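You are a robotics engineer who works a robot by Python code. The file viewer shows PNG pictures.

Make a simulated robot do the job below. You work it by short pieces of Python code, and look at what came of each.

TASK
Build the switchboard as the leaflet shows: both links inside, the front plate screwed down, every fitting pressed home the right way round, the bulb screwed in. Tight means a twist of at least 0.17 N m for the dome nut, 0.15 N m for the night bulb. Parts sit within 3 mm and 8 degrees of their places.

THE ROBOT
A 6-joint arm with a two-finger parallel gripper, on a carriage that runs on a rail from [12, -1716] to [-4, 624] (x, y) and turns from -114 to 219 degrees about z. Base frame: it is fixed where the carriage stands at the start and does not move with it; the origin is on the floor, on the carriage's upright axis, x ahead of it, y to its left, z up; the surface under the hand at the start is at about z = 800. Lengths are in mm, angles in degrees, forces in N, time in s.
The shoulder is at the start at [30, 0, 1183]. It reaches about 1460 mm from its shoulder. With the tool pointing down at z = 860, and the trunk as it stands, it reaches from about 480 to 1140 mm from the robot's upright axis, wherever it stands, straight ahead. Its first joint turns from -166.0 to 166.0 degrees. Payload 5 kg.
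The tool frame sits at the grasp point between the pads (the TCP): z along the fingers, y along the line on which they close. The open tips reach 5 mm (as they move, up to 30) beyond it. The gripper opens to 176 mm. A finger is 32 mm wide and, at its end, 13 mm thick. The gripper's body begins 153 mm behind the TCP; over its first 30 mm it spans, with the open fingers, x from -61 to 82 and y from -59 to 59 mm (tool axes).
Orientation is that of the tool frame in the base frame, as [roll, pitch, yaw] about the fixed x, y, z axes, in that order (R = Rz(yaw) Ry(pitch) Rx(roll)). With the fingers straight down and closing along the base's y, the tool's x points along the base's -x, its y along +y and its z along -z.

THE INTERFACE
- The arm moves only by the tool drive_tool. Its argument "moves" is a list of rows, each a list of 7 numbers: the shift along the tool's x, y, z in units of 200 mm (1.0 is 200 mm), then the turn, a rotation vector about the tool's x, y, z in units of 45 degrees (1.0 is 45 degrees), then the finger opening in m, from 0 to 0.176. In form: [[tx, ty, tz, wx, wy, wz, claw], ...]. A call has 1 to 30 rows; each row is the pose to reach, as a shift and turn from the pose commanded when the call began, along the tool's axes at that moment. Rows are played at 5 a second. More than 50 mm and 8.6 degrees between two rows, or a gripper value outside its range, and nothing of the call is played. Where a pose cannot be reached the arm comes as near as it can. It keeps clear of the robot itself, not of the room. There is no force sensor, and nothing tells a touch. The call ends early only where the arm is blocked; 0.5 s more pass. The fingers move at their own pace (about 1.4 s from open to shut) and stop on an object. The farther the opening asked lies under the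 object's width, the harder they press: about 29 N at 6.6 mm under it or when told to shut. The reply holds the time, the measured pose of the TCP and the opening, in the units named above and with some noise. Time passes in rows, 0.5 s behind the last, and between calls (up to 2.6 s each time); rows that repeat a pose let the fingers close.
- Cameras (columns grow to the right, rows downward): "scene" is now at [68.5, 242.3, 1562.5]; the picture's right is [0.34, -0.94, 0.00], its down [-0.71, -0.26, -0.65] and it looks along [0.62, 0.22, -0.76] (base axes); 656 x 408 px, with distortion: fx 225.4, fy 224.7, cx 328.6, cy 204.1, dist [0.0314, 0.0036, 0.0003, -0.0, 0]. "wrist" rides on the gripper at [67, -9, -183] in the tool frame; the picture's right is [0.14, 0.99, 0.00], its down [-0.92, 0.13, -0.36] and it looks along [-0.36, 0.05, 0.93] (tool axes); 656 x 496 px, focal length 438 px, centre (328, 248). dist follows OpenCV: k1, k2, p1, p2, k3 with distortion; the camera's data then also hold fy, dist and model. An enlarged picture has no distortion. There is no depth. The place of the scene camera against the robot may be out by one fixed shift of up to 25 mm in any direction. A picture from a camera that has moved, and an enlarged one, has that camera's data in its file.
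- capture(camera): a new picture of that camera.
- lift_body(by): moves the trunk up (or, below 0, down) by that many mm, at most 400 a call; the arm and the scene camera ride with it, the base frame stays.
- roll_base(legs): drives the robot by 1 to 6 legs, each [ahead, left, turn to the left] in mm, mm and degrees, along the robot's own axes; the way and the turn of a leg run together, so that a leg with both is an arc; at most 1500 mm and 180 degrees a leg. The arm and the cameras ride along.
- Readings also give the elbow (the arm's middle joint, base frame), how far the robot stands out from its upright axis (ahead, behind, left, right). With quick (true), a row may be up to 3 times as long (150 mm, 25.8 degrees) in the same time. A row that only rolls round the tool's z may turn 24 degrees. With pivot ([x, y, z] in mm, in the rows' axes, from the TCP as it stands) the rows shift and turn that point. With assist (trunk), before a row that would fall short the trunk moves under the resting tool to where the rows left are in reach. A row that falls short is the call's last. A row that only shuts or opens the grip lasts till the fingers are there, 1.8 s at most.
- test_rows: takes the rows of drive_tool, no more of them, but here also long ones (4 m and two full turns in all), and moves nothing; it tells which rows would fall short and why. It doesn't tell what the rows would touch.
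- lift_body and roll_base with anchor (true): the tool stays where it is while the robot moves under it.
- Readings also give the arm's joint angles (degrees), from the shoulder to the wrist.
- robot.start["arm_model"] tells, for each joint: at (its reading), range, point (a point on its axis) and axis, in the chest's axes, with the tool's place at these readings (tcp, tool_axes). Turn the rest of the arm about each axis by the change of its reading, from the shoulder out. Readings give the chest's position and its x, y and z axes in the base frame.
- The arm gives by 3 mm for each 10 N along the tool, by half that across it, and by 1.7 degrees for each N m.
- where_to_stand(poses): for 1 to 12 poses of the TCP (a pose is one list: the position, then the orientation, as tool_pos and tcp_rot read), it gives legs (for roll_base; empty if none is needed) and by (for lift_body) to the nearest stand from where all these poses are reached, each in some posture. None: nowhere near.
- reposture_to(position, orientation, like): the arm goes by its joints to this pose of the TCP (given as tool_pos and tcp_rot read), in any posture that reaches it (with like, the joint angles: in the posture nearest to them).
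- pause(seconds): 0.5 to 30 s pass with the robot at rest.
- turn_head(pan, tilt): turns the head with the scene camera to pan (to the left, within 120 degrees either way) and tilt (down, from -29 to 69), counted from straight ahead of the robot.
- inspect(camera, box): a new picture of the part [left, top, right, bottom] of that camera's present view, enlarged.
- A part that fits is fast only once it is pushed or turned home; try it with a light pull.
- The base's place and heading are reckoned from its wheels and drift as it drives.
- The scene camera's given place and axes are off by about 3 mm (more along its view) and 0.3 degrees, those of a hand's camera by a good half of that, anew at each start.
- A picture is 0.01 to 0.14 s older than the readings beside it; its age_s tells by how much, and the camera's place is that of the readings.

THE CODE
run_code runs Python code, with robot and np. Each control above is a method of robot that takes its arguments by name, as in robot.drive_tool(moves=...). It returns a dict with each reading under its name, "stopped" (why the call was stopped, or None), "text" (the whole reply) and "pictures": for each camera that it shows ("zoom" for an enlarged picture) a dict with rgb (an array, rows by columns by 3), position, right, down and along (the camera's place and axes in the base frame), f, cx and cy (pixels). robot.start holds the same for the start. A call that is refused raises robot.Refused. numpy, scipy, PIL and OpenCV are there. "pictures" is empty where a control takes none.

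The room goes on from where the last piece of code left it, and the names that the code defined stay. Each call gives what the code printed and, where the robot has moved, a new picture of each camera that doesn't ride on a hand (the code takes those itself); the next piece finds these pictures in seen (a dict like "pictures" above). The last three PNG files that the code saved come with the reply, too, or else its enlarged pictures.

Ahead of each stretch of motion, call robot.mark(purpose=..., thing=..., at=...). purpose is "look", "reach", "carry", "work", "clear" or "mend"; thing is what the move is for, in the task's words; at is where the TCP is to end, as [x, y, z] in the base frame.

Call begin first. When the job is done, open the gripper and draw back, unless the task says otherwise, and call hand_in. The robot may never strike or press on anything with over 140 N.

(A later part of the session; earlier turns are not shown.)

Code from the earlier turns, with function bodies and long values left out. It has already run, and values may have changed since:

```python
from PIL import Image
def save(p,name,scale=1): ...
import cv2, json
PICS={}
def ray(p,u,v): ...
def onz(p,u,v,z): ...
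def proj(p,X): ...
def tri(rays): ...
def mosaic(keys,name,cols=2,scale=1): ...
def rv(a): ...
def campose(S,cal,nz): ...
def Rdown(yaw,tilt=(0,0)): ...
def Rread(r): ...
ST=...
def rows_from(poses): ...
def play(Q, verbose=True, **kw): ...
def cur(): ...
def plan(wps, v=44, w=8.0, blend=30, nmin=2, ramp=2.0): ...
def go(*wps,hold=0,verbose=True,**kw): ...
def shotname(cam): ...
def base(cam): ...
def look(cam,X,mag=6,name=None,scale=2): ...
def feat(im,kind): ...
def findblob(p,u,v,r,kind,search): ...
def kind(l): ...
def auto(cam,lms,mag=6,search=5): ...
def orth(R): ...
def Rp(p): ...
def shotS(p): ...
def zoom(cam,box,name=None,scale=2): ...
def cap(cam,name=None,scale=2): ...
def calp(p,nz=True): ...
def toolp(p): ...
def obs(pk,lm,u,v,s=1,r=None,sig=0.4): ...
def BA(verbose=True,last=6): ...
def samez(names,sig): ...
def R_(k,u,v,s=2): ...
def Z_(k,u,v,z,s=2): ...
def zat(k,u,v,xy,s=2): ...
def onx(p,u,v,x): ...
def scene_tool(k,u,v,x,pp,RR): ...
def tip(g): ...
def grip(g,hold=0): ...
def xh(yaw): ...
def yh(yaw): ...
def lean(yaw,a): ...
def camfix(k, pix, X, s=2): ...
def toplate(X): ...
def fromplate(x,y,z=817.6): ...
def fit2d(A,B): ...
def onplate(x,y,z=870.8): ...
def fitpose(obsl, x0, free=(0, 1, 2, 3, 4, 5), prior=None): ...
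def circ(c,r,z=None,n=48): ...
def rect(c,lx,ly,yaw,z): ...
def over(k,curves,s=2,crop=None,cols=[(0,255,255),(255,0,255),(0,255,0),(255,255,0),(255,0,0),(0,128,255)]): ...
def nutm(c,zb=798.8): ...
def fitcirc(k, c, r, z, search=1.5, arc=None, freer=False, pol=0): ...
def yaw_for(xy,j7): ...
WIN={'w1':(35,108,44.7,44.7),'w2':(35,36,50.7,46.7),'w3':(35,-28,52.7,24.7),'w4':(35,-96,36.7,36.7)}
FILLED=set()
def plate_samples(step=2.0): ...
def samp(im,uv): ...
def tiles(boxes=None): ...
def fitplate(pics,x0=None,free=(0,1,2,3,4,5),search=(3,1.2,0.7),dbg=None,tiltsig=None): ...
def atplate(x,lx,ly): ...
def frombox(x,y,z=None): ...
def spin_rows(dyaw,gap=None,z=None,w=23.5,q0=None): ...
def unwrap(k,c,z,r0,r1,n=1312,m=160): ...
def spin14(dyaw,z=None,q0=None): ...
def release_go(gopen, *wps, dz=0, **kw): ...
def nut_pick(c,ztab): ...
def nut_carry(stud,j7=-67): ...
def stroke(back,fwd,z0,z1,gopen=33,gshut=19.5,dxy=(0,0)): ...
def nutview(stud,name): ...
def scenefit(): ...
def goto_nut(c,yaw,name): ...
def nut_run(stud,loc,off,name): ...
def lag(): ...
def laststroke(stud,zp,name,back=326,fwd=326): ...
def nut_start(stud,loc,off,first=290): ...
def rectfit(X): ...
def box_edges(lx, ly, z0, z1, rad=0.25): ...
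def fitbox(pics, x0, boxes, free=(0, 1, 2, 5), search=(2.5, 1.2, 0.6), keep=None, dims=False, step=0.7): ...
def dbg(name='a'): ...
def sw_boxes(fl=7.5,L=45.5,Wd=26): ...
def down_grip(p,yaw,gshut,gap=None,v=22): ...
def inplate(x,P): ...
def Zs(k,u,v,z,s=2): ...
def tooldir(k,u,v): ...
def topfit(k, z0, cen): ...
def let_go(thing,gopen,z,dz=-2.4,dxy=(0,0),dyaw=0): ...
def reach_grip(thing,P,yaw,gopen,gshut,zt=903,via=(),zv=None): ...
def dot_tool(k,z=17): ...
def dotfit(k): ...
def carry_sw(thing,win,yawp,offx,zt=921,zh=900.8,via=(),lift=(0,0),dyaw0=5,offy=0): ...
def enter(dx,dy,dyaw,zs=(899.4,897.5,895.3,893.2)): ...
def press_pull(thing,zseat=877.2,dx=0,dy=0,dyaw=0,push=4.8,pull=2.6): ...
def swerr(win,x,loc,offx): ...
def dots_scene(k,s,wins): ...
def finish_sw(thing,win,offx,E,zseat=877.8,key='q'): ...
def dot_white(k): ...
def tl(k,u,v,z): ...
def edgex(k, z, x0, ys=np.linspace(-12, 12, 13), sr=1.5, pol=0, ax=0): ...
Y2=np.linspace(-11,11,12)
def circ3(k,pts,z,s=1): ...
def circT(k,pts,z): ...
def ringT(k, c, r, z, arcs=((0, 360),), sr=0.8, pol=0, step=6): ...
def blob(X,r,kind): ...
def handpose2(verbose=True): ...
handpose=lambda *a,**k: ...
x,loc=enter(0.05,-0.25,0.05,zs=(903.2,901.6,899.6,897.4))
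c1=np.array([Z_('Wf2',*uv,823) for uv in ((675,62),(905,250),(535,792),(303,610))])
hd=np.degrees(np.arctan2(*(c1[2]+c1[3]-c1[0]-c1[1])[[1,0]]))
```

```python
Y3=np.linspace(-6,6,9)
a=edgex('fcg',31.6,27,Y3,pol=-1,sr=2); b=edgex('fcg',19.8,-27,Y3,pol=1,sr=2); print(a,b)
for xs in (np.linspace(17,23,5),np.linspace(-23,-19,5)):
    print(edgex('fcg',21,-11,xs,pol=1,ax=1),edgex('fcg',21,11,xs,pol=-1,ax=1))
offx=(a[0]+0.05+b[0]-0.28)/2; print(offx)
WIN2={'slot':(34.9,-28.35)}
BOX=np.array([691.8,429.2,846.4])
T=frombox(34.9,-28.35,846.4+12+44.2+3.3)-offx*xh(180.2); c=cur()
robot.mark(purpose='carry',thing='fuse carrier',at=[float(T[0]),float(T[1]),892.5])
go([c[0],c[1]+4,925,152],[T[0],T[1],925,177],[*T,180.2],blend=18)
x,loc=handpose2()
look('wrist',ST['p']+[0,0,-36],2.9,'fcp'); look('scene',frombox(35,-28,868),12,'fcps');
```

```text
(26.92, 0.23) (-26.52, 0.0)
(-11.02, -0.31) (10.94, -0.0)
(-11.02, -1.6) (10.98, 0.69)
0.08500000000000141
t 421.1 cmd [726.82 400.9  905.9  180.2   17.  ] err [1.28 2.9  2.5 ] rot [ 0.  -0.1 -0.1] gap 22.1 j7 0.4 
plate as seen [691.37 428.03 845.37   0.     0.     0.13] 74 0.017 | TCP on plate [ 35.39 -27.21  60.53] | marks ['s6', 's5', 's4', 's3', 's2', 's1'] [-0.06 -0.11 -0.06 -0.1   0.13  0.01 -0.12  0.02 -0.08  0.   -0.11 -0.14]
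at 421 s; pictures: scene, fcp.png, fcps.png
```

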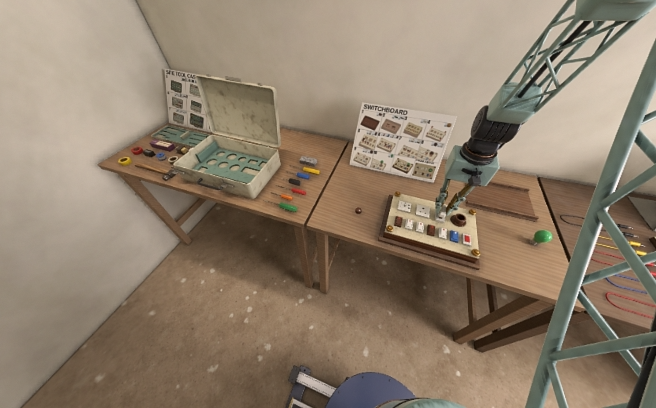

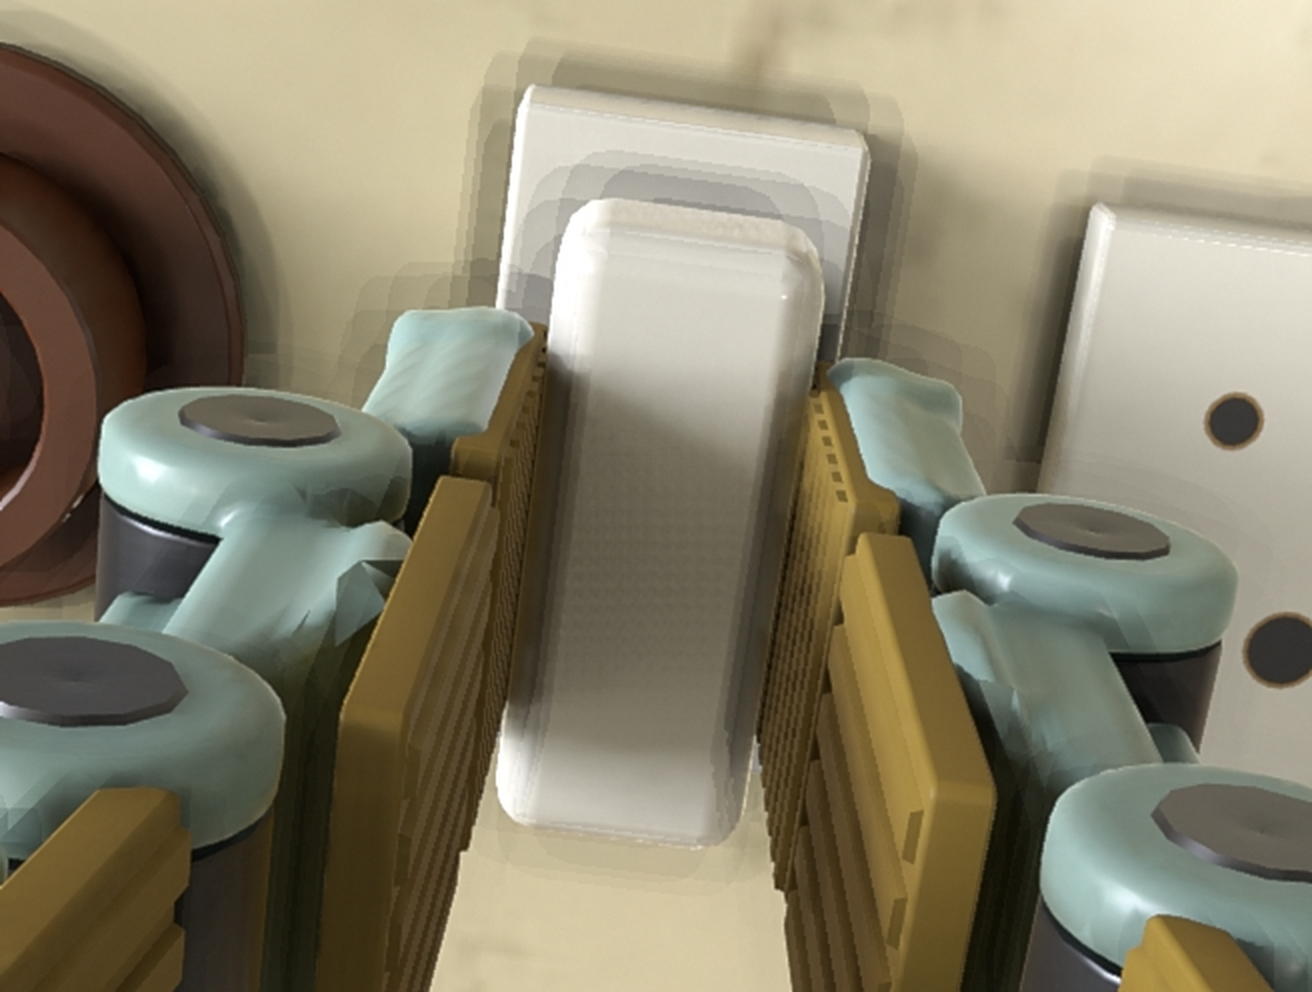

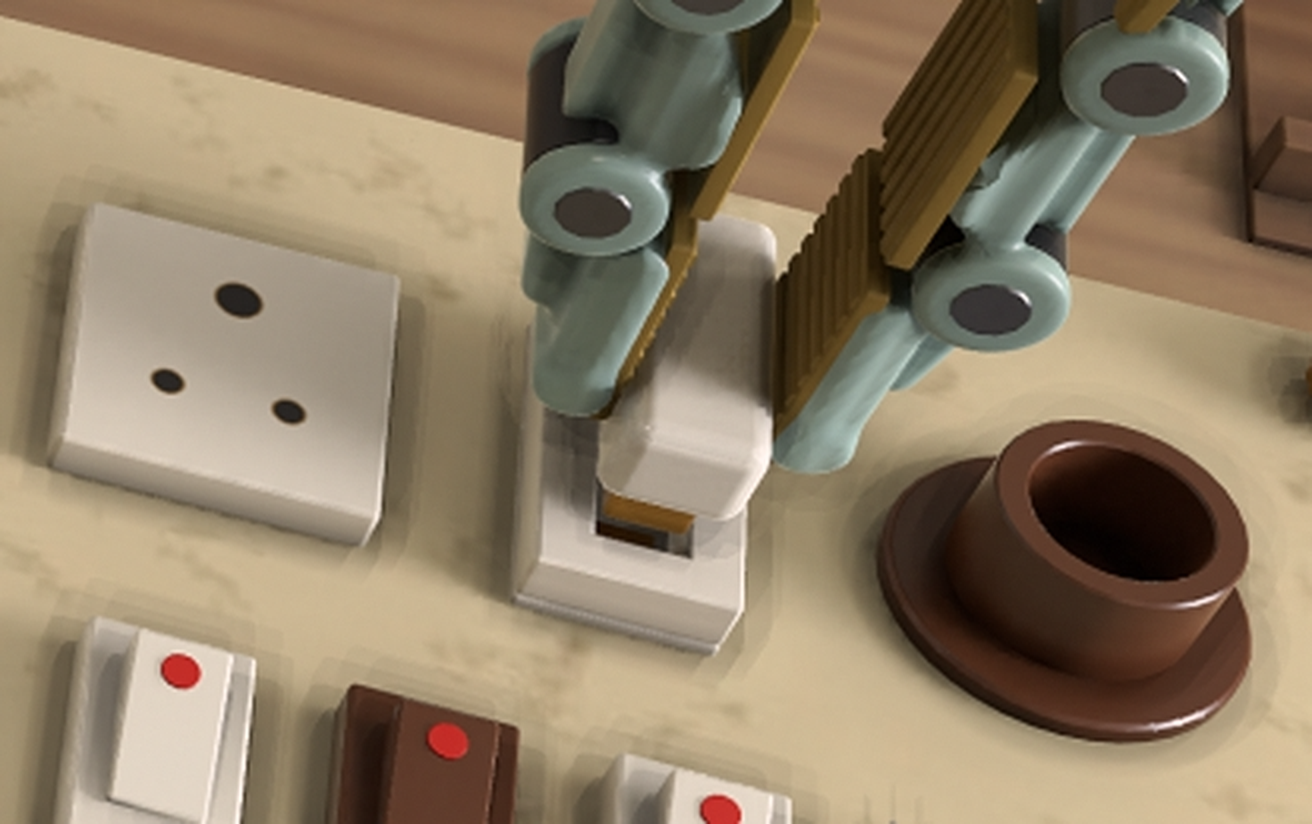

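```python
xs=np.linspace(21,29,7)
l=edgex('fcp',49.2,-17.1,xs,pol=1,ax=1); r=edgex('fcp',49.2,14.9,xs,pol=-1,ax=1); n=edgex('fcp',60.2,31.3,Y2-1,pol=0,sr=1); print(l,r,n)
print(edgex('fbr',33.6,30.8,Y2,pol=0,sr=1))
print([tl('fcp',*uv,60.2) for uv in ((533,85),(862,129))],[tl('fbr',*uv,33.6) for uv in ((520,121),(888,171))])
```

```text
(-16.88, -0.18) (15.36, -0.31) (31.26, 0.04)
(30.64, 0.07)
[array([ 31.11, -16.22,  60.2 ]), array([31.28, 15.01, 60.2 ])] [array([ 30.4 , -15.62,  33.6 ]), array([30.47, 15.74, 33.6 ])]
at 421 s; pictures: none, as the robot has not moved
```

```python
x,loc=enter(-0.35,-0.75,-0.05,zs=(904.4,902.5,900.3,898.2))
WIN['slot']=(34.9,-28.15,1,1); FILLED.add('slot')
if loc[2]<53.3:
    E=swerr('slot',x,loc,offx); press_pull('fuse carrier',zseat=892.4,dx=E[0]*0.5,dy=E[1]*0.5,push=5.8)
look('wrist',ST['p']+[0,0,-26],3.1,'fcr'); look('scene',frombox(35,-28,868),12,'fcrs'); print(edgex('fcr',31.6,27,Y3,pol=0,sr=1))
```

```text
t 422.1 cmd [726.47 400.15 898.2  180.15  17.  ] err [-0.07  1.35  3.5 ] rot [0.1  0.1  0.05] gap 22.1 j7 -0.3 
plate as seen [691.83 427.91 844.38   0.     0.     0.22] 76 0.027 | TCP on plate [ 34.54 -27.89  53.82] | marks ['s6', 's5', 's4', 's3', 's2'] [-0.03  0.23  0.07  0.24  0.32  0.27  0.19  0.17  0.3  -0.02]
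(26.92, 0.23)
at 422 s; pictures: scene, fcr.png, fcrs.png
```

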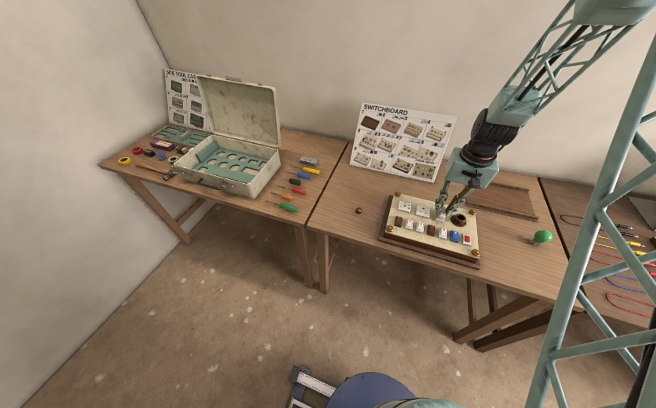

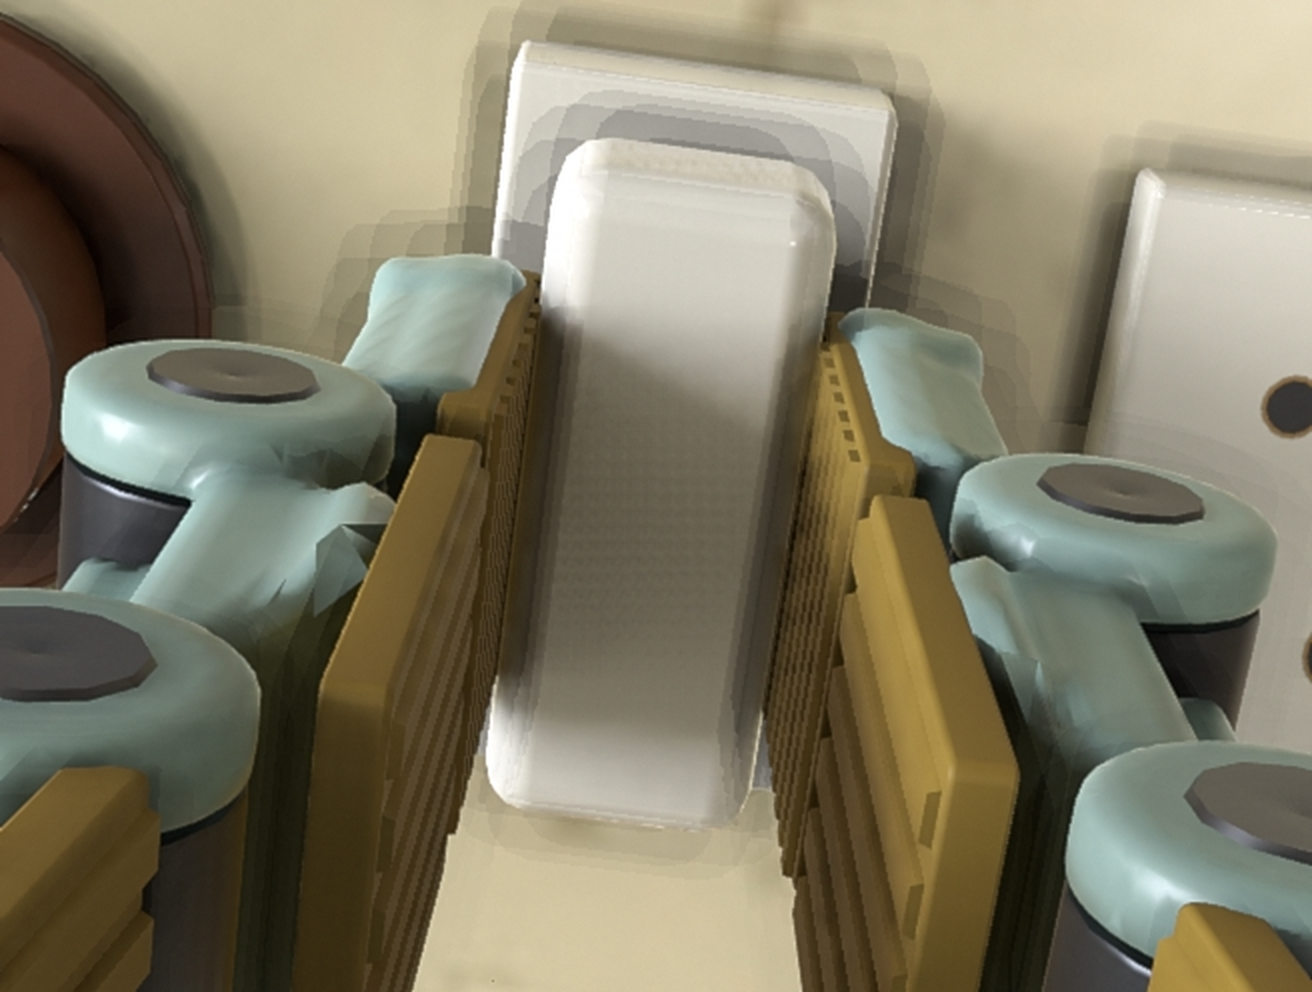

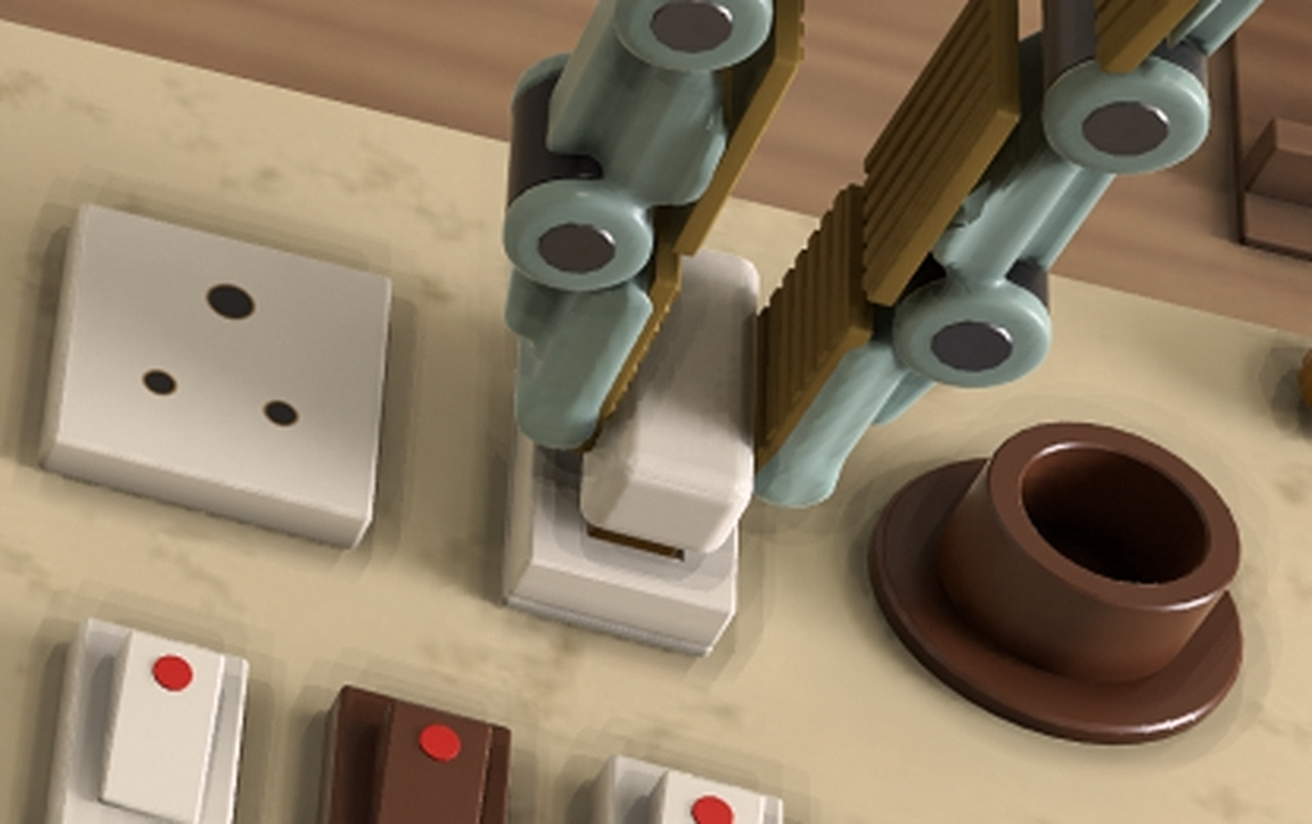

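```python
S=[Zs('fcps',*uv,858.8) for uv in ((595,536),(692,558))]; print(S)
for h in (3,4,5): F=[Zs('fcps',*uv,858.8+h) for uv in ((603,512),(688,534))]; print(h,(F[0]+F[1]-S[0]-S[1])/2,np.linalg.norm(F[0]-F[1]),np.linalg.norm(S[0]-S[1]))
l=edgex('fcr',42.5,-16.2,xs,pol=1,ax=1); r=edgex('fcr',42.5,15.8,xs,pol=-1,ax=1); n=edgex('fcr',53.5,30.8,Y2,pol=0,sr=1); print(l,r,n)
ims=[]
for k in ('fcps','fcrs'):
    im=np.asarray(PICS[k]['rgb']).astype(np.uint8)[225:300,280:365]; ims.append(cv2.resize(im,None,fx=7.5,fy=7.5,interpolation=cv2.INTER_CUBIC))
mosaic(ims,'a')
```

```text
[array([705.06, 407.69, 858.8 ]), array([705.7 , 392.89, 858.8 ])]
3 [2.4  0.83 3.  ] 12.981773148063771 14.815410887531371
4 [1.46 1.15 4.  ] 12.963076349879941 14.815410887531371
5 [0.53 1.47 5.  ] 12.944379551696224 14.815410887531371
(-16.02, 0.18) (16.14, 0.18) (30.28, 0.02)
at 422 s; pictures: a.png
```

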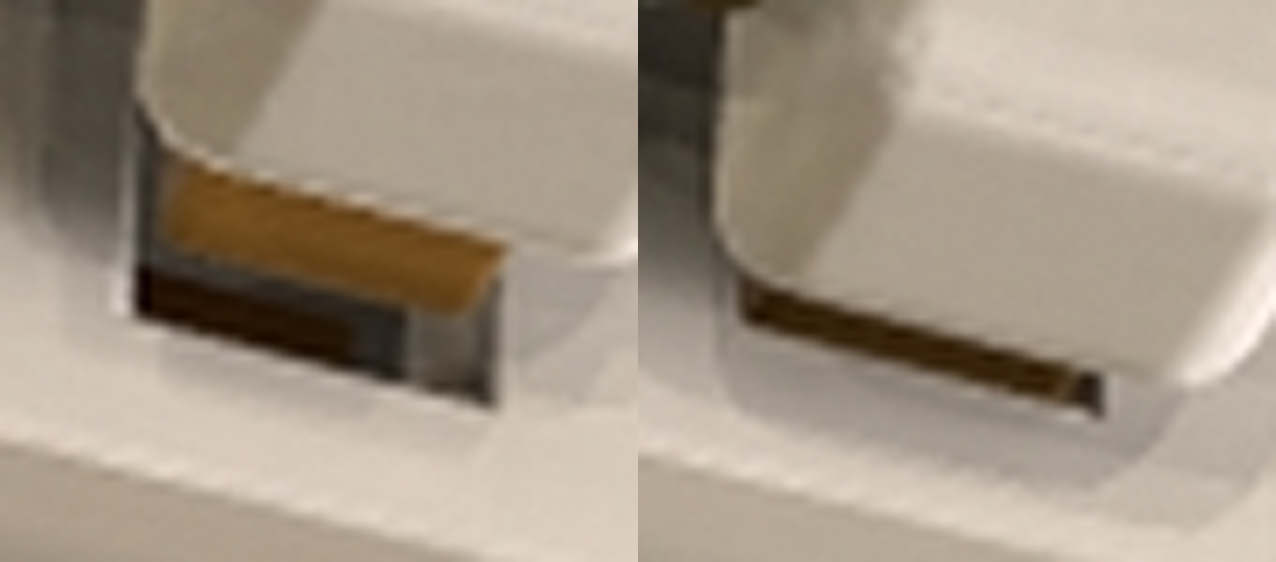

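```python
x,loc=press_pull('fuse carrier',zseat=891.4,dx=0.4,dy=0.05,push=5.6,pull=3.0)
look('wrist',ST['p']+[0,0,-26],3.1,'fcr'); look('scene',frombox(35,-28,868),12,'fcrs'); print(edgex('fcr',31.6,27,Y3,pol=0,sr=1))
```

```text
t 423.6 cmd [726.87 400.2  885.8  180.15  17.  ] err [ 2.03  0.1  10.6 ] rot [ 0.2  -0.2   0.05] gap 22.1 j7 -0.3 
plate as seen [691.71 427.99 837.1    0.     0.     0.19] 74 0.023 | TCP on plate [ 35.07 -27.91  48.7 ] | marks ['s6', 's5', 's4', 's3', 's2'] [0.13 0.19 0.23 0.24 0.48 0.32 0.33 0.25 0.48 0.13]
t 424.2 cmd [726.87 400.2  894.4  180.15  17.  ] err [2.03 0.   2.  ] rot [ 0.2  -0.2   0.05] gap 22.1 j7 -0.3 
plate as seen [691.62 427.99 845.78   0.     0.     0.2 ] 74 0.021 | TCP on plate [ 35.16 -27.91  48.62] | marks ['s6', 's5', 's4', 's3', 's2'] [0.17 0.2  0.29 0.27 0.54 0.35 0.42 0.3  0.53 0.17]
rise on pull -0.08 push mm 9.3 pull mm -0.62
(26.84, 0.05)
at 424 s; pictures: scene, fcr.png, fcrs.png
```

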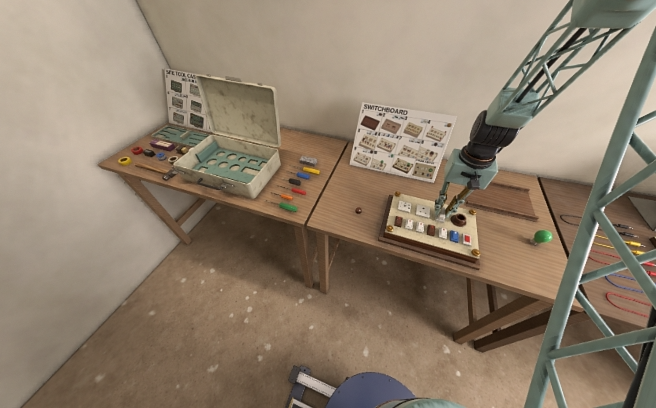

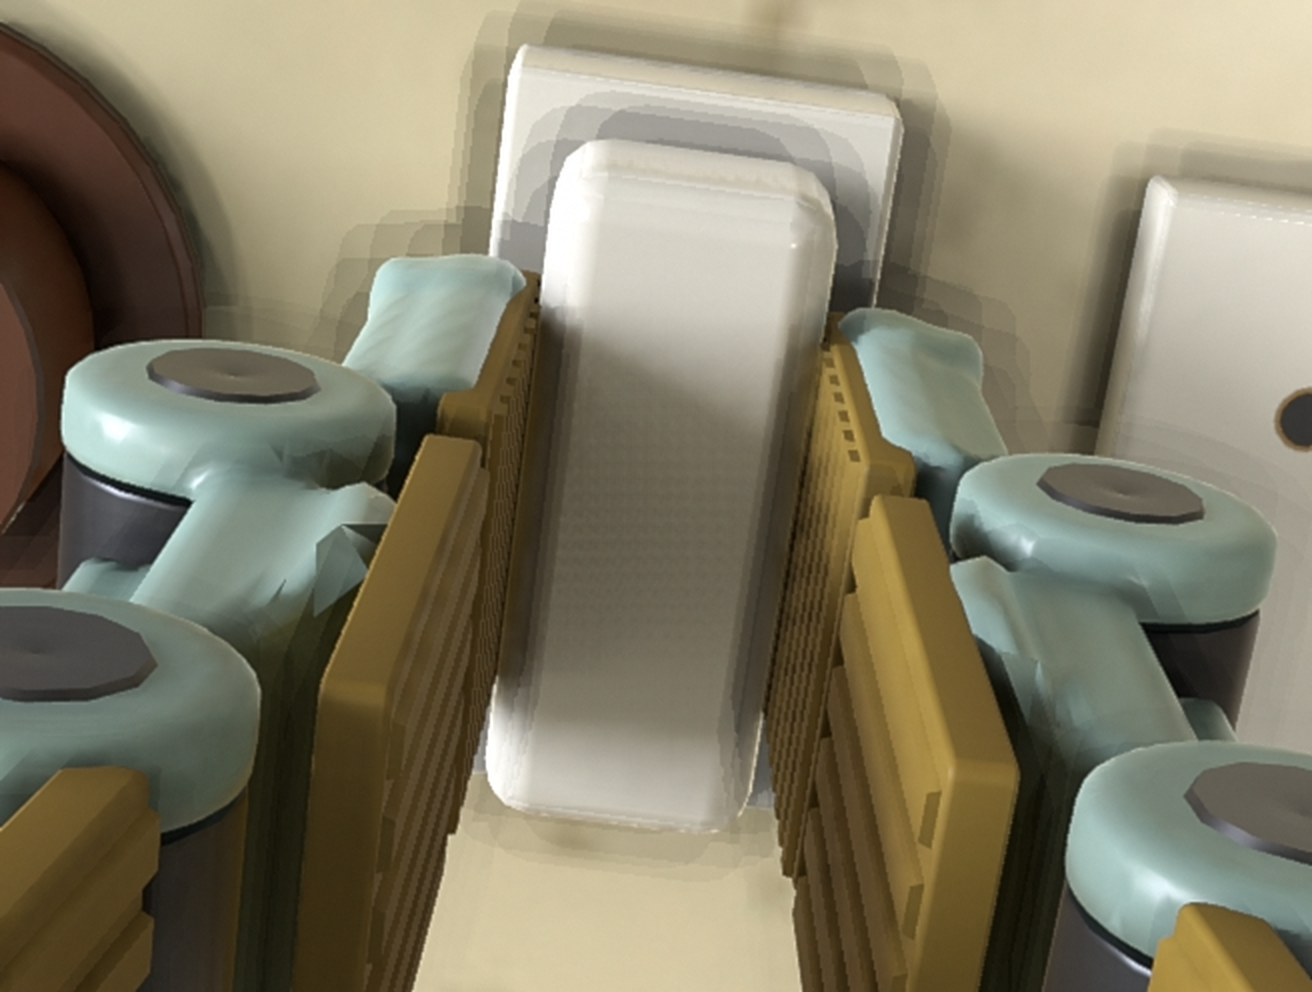

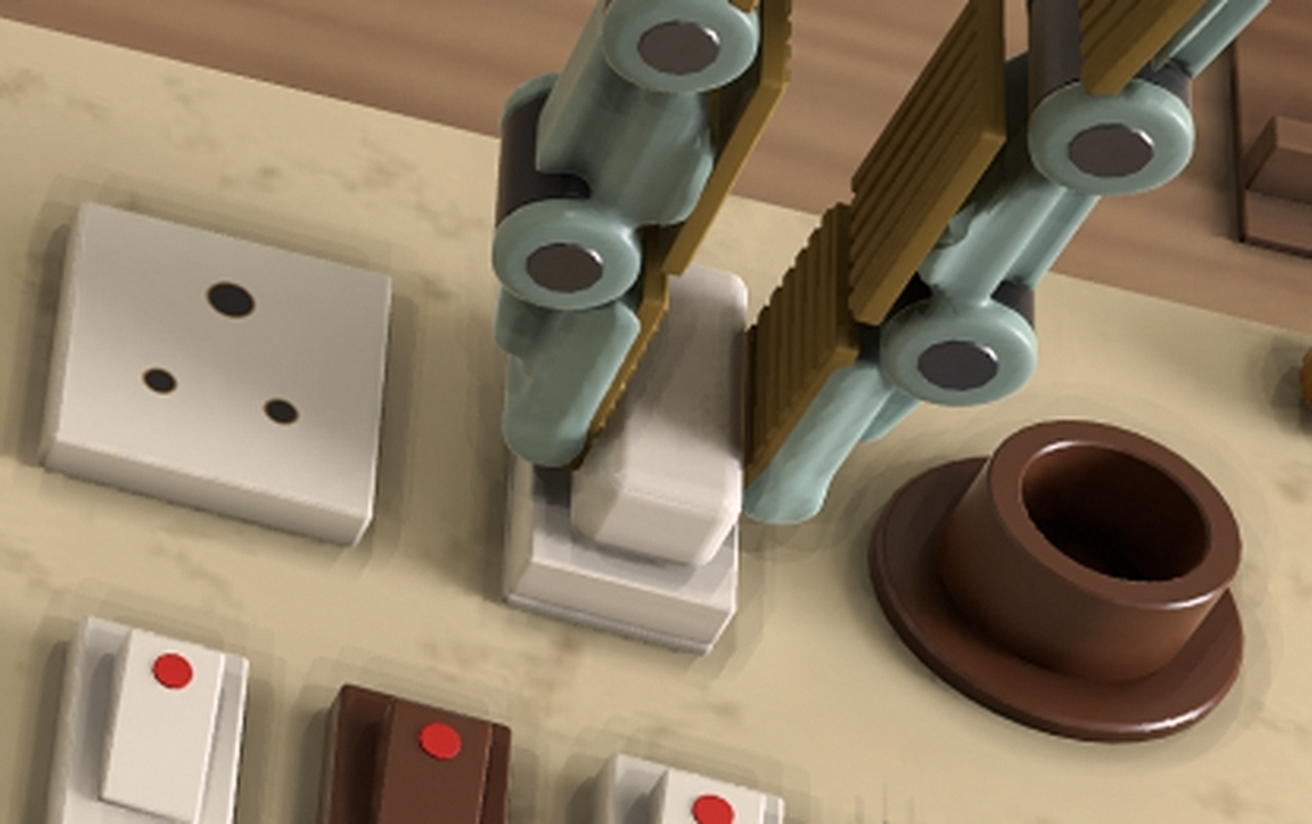

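```python
t=tl('fbg',622,760,21.9); print('far wall top',t, tl('fbg',622,768,21.3))
o,d=tooldir('fbg',626/2,717/2); print('floor',o+d*(t[0]-o[0])/d[0])
# contacts: symmetric about the centre
for z in (29,30,31,32): print(z,tl('fbg',684,272,z)[0],tl('fbg',675,361,z)[0],tl('fbg',640,599,z)[0],tl('fbg',631,682,z)[0])
l=edgex('fcr',37,-16.0,xs,pol=1,ax=1); r=edgex('fcr',37,16.1,xs,pol=-1,ax=1); print(l,r,'loc z',(183+37)*32.08/(r[0]-l[0])-183+12.14)
# carrier on the table, scene and wrist
C0=[707.0,188.9]
im=over('W62f',[rect(C0,44,13,-34.45,798.6),rect(C0,54,22,-34.45,808.6),rect(C0,54,22,-34.45,824.6)]); Image.fromarray(im).save('a.png')
s=scenefit; 
im=np.asarray(PICS['fcrs']['rgb']).astype(np.uint8)[215:335,240:390]; Image.fromarray(cv2.resize(im,None,fx=8,fy=8,interpolation=cv2.INTER_CUBIC)).save('b.png')
```

```text
far wall top [-23.06   0.14  21.9 ] [-23.56   0.22  21.3 ]
floor [-23.06   0.23  31.76]
29 19.06464710668859 11.324621587582477 -10.528500744709746 -18.484879064266224
30 18.84291109493006 11.066305537695982 -10.890096563656073 -18.88407742361393
31 18.621175083171522 10.807989487809472 -11.2516923826024 -19.28327578296164
32 18.399439071412992 10.549673437922976 -11.613288201548727 -19.68247414230933
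(-15.98, 0.37) (16.16, -0.06) loc z 48.729296826384555
at 424 s; pictures: a.png, b.png
```

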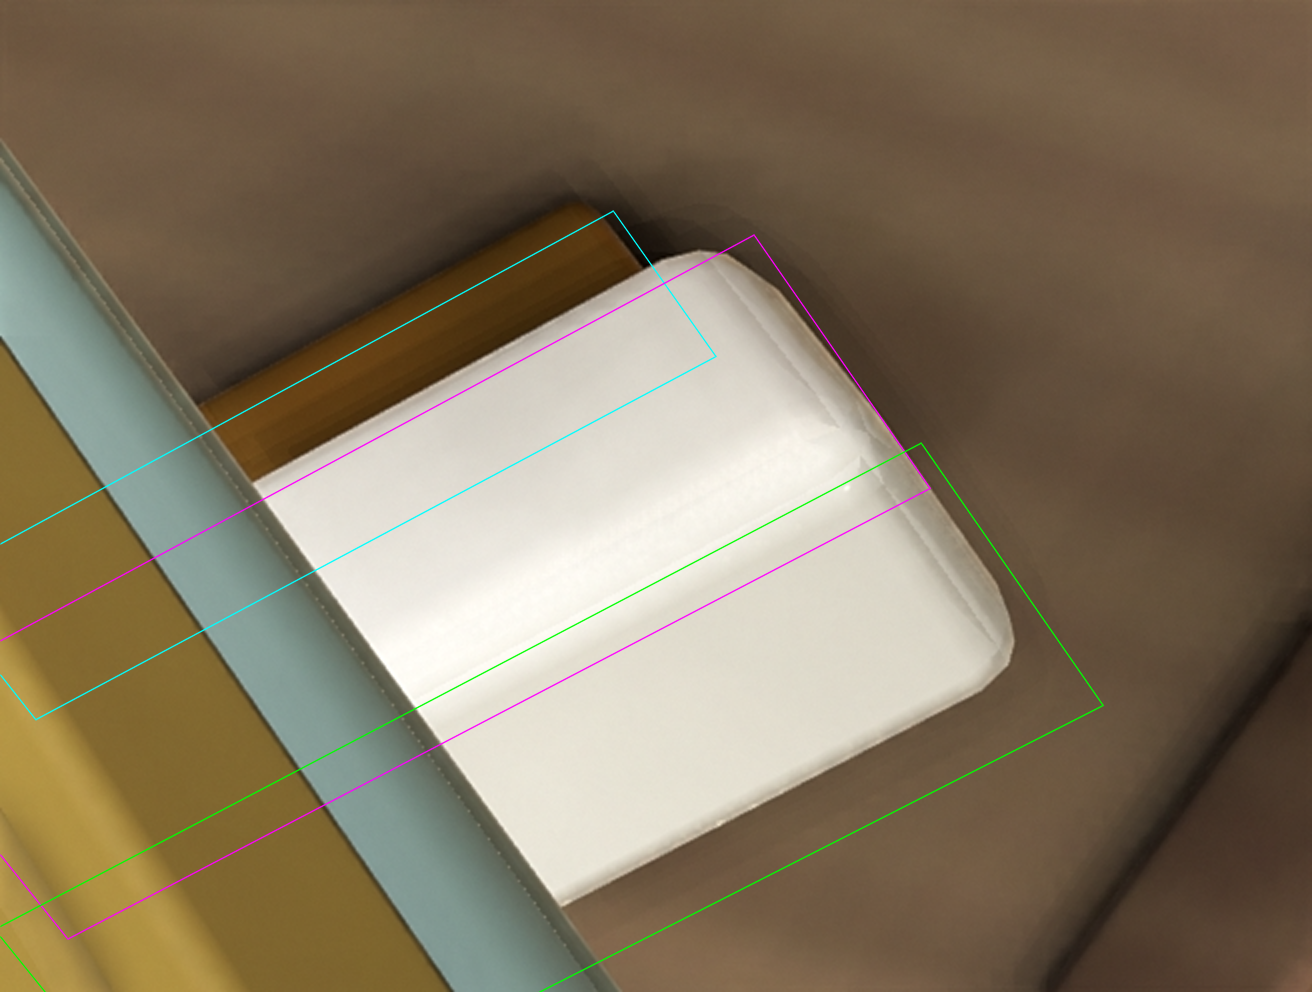

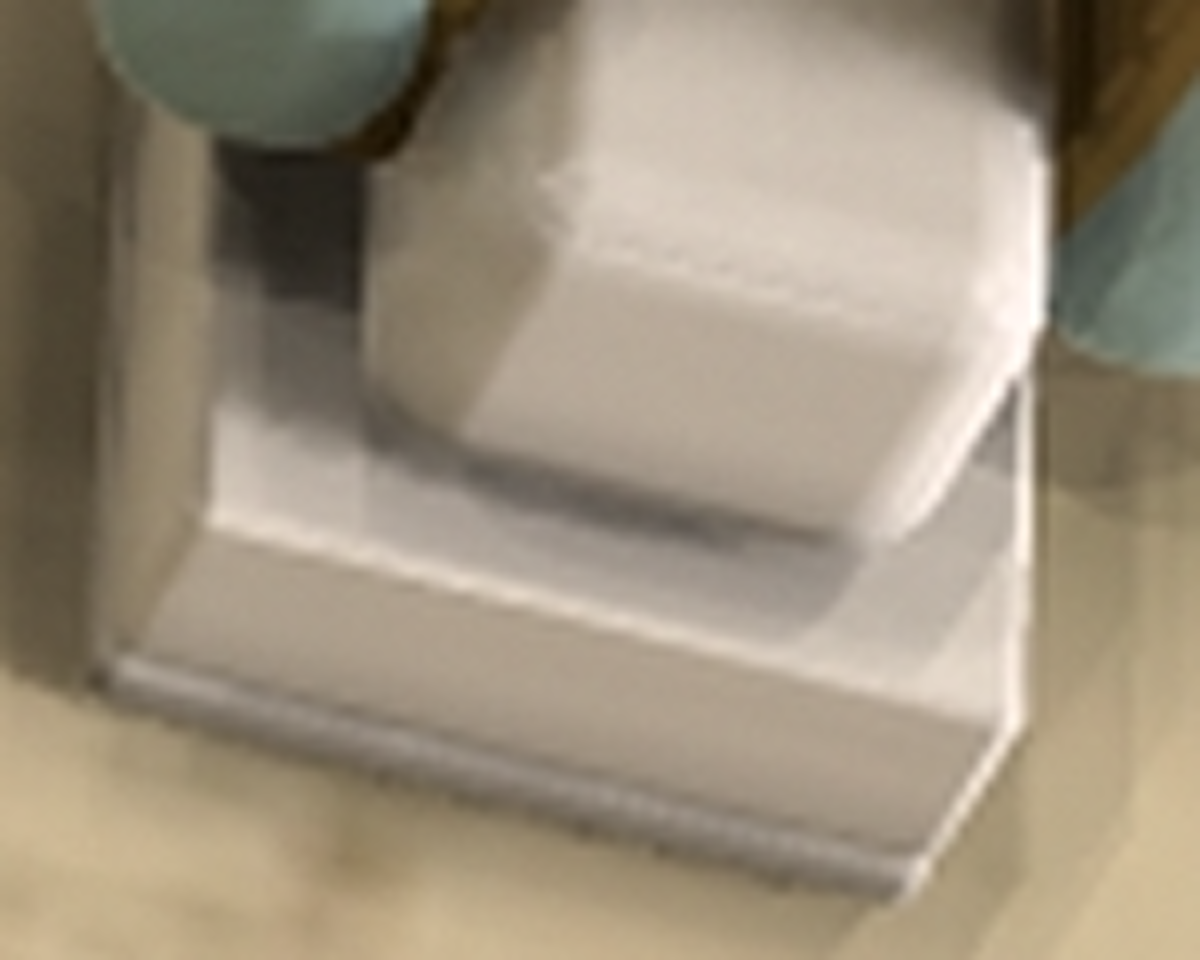

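```python
c=cur(); play([[c[0],c[1],897.2,c[3],c[4]]]); x,loc=handpose2()
look('wrist',ST['p']+[0,0,-26],3.1,'fcr2'); print(edgex('fcr2',31.6,27,Y3,pol=0,sr=1),edgex('fcr2',37,-16.0,xs,pol=1,ax=1),edgex('fcr2',37,16.1,xs,pol=-1,ax=1))
```

```text
t 424.6 cmd [726.87 400.2  897.2  180.15  17.  ] err [ 1.93 -0.1  -0.8 ] rot [ 0.2  -0.2   0.05] gap 22.1 j7 -0.3 
plate as seen [691.66 428.   848.51   0.     0.     0.18] 78 0.023 | TCP on plate [ 35.13 -27.91  48.69] | marks ['s6', 's5', 's4', 's3', 's2'] [0.16 0.19 0.26 0.25 0.52 0.33 0.37 0.28 0.5  0.15]
(26.84, 0.13) (-15.98, 0.37) (16.16, 0.06)
at 425 s; pictures: scene, fcr2.png
```

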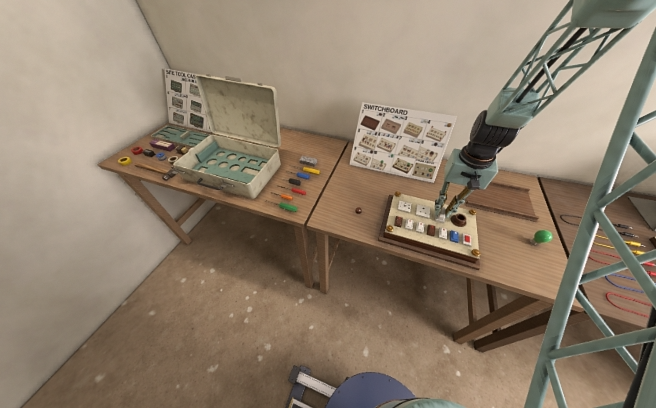

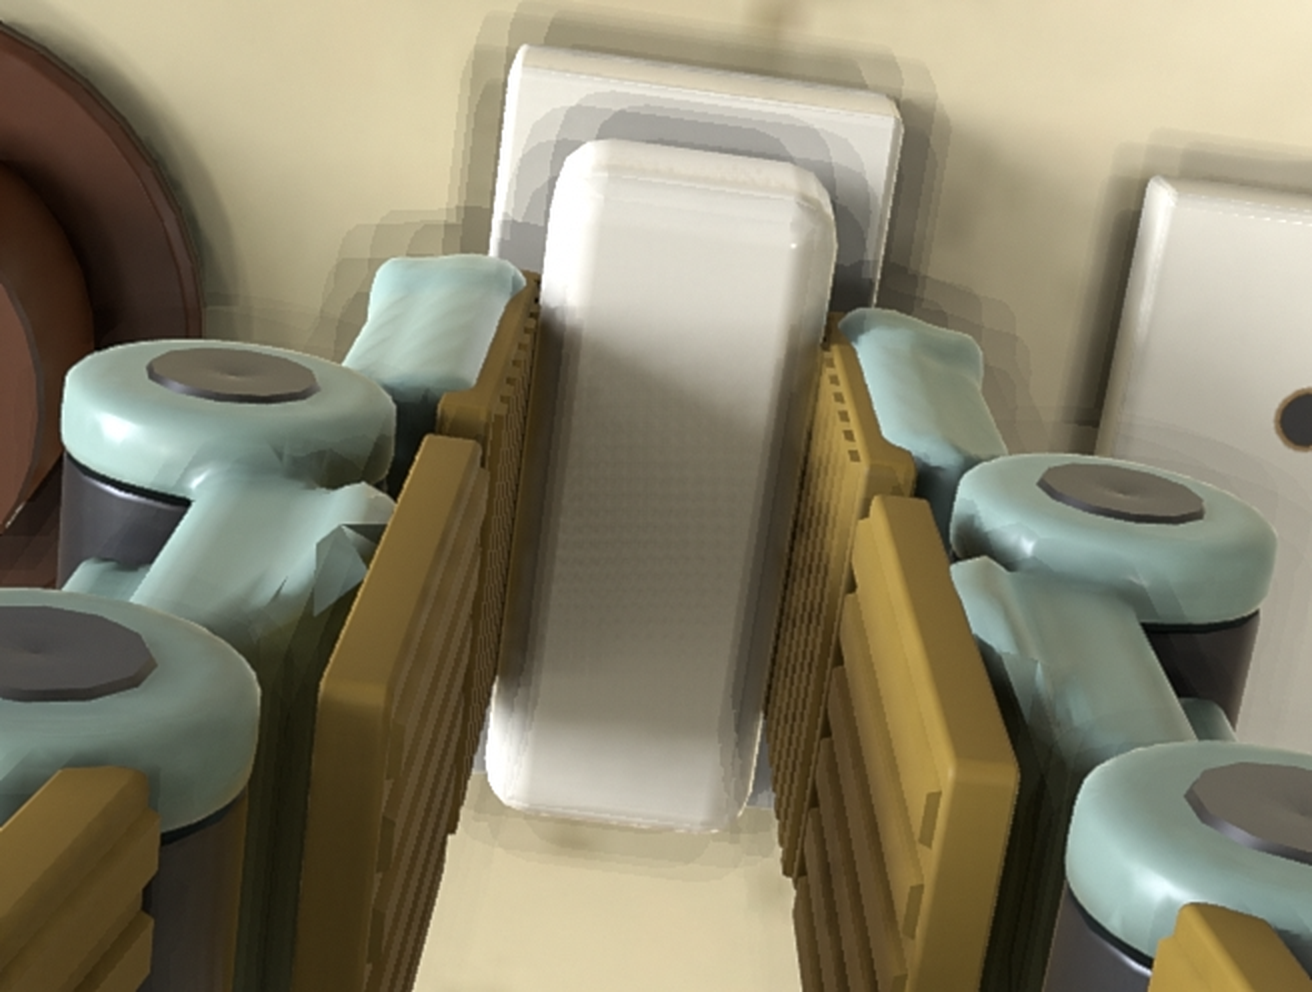

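```python
save(PICS['Wknob'],'a.png',2); save(PICS['Sknob'],'b.png',2)
# mark: inner and outer end
for nm,a,b in (('inner',(334.5,352.5),(827,573)),('outer',(293,265),(681,649))):
    X,e=tri([R_('Wknob',*a,1),R_('Wknob2',*b,2)]); print(nm,X,np.round(e,2))
for z in (812,813,814,815):
    m=[Z_('Wknob',334.5,352.5,z,1),Z_('Wknob',293,265,z,1)]; m2=[Z_('Wknob2',827,573,z),Z_('Wknob2',681,649,z)]
    print(z,circ3('Wknob',[(225,378),(268,290),(355,252),(432,283),(460,360),(415,452),(330,484),(250,450)],z,1),circ3('Wknob2',[(648,565),(722,435),(865,391),(1010,432),(1066,530),(1000,652),(850,704),(720,672)],z,2),np.degrees(np.arctan2(*(m[1]-m[0])[[1,0]])),np.degrees(np.arctan2(*(m2[1]-m2[0])[[1,0]])))
print('foot',circ3('Wknob2',[(590,335),(640,245),(720,198),(830,177),(915,193),(975,222),(1022,275)],798.6,2),circ3('Wknob',[(181,335),(197,285),(250,230),(320,207),(190,395)],798.6,1))
# spindle
for z in (836,837,838): print(z,Z_('Wspin',398,502,z))
print(circ3('Wspin',[(560,383),(620,405),(653,465),(640,515),(610,540)],826.4,2))
```

```text
inner [680.16 712.4  812.94] [0.44 0.44]
outer [674.01 705.1  812.97] [0.39 0.39]
812 (array([682.  , 714.37]), np.float64(11.239883457962954)) (array([681.24, 713.51]), np.float64(11.469349682223987)) -130.31959706550117 -129.69661491749056
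813 (array([681.87, 714.04]), np.float64(11.194302474893874)) (array([680.71, 714.48]), np.float64(11.417119294724746)) -130.31959706550165 -129.6966149174909
814 (array([681.75, 713.7 ]), np.float64(11.148721491855104)) (array([680.18, 715.44]), np.float64(11.364888907215406)) -130.31959706550182 -129.69661491749065
815 (array([681.62, 713.36]), np.float64(11.103140508778866)) (array([679.66, 716.41]), np.float64(11.312658519716408)) -130.3195970655009 -129.69661491749147
foot (array([681.01, 714.02]), np.float64(12.99985718582399)) (array([681.88, 714.65]), np.float64(13.226823902088938))
836 [846.09 778.33 836.  ]
837 [846.16 779.02 837.  ]
838 [846.24 779.7  838.  ]
(array([846.28, 779.12]), np.float64(3.025224746228676))
at 425 s; pictures: a.png, b.png
```

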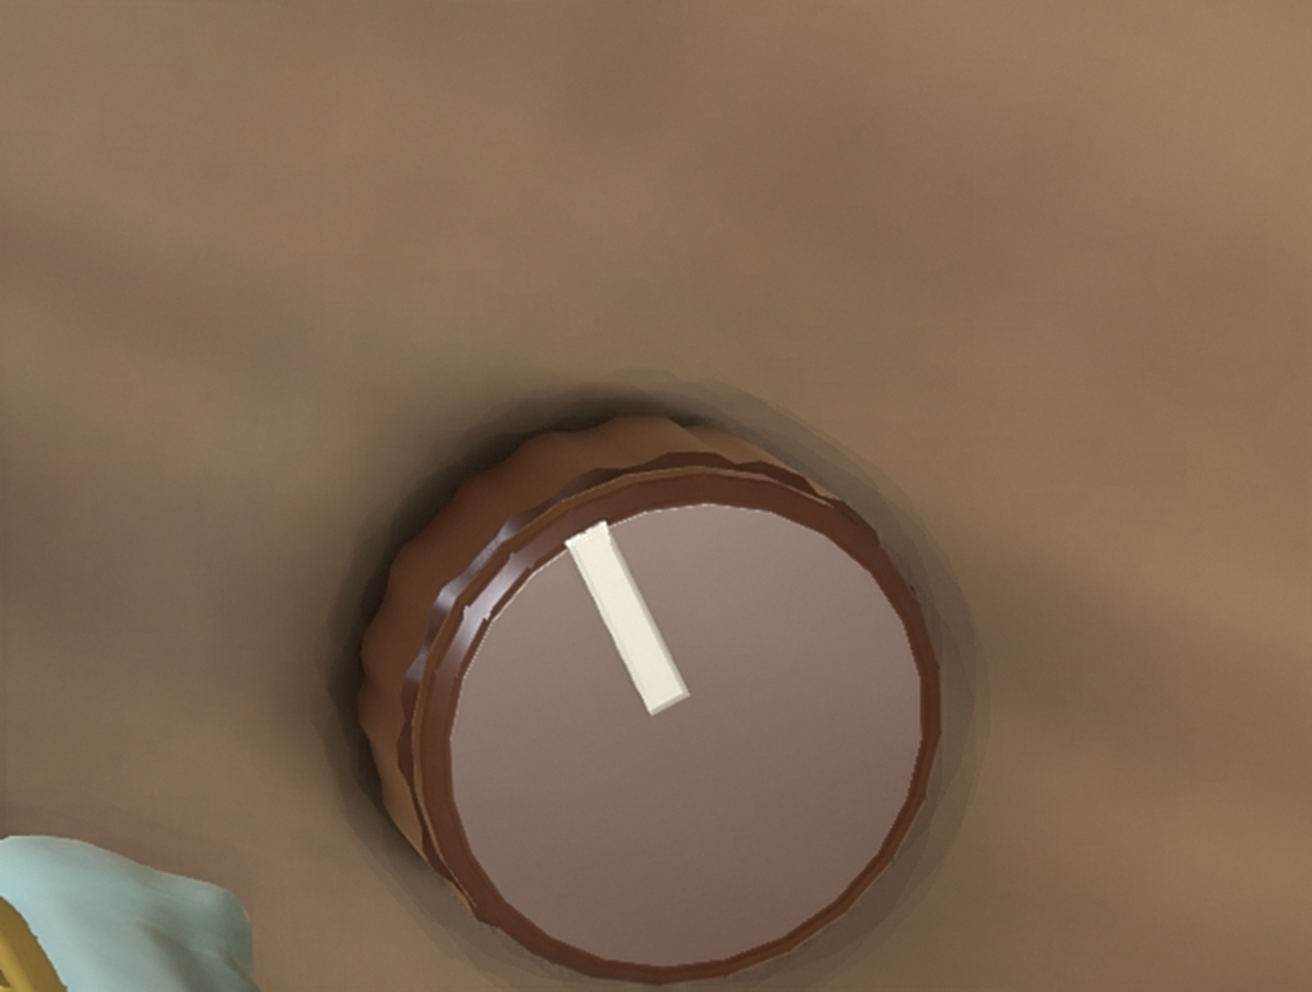

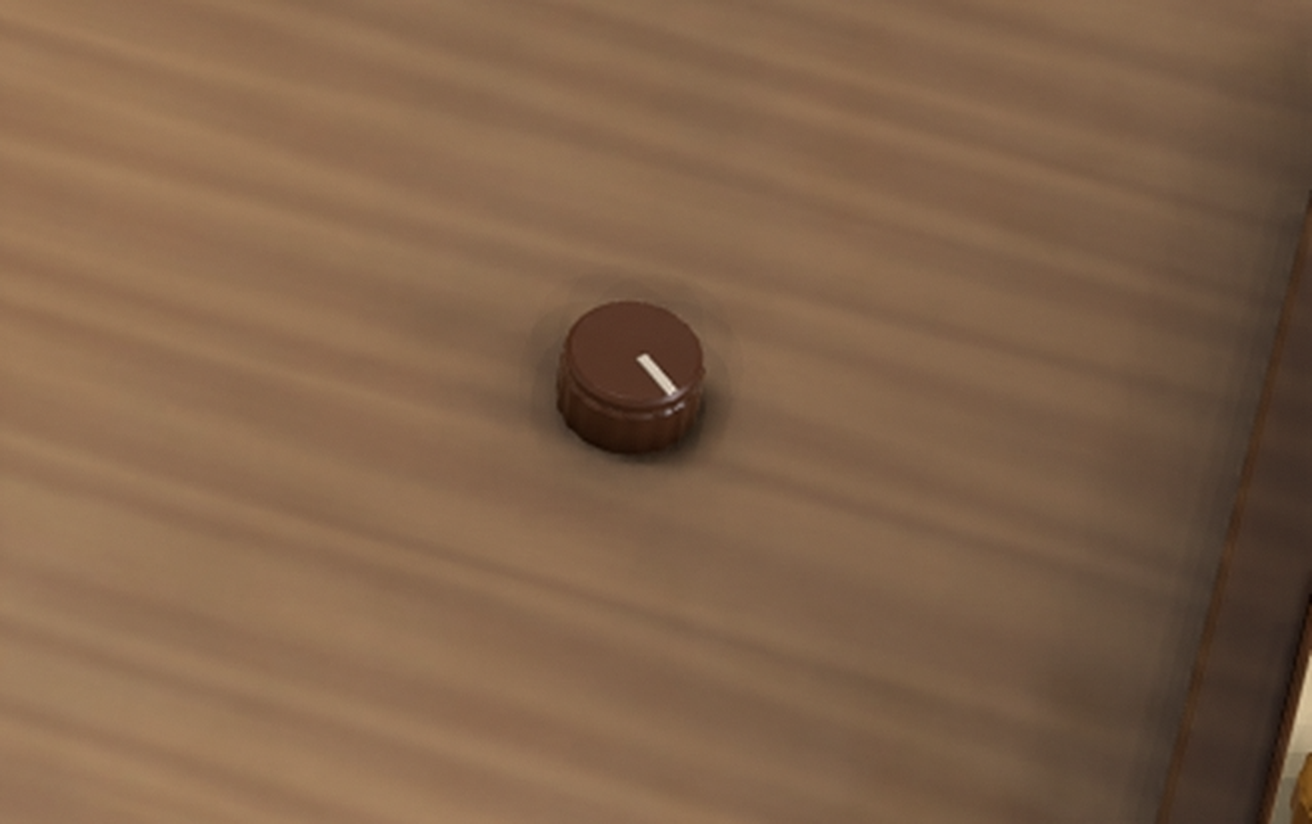

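```python
let_go('fuse carrier',31,914,dz=-2.3)
reach_grip('knob',[681.4,714.2,830.6],180.0,39,21.0,zt=912)
look('wrist',ST['p']+[0,0,-22],4.6,'kng'); look('scene',frombox(35,-28,868),12,'fcfin'); look('scene',[681,714,810],12,'kngs');
```

```text
t 426.3 cmd [726.87 400.2  914.   180.15  31.  ] err [-0.17 -0.7   0.7 ] rot [-0.    0.1   0.05] gap 31.3 j7 0.1 
t 430.3 cmd [681.4 714.2 830.6 180.   21. ] err [ 0.3  0.4 -0.2] rot [-0.1  0.1  0. ] gap 26.1 j7 25.9
at 430 s; pictures: scene, kng.png, fcfin.png, kngs.png
```

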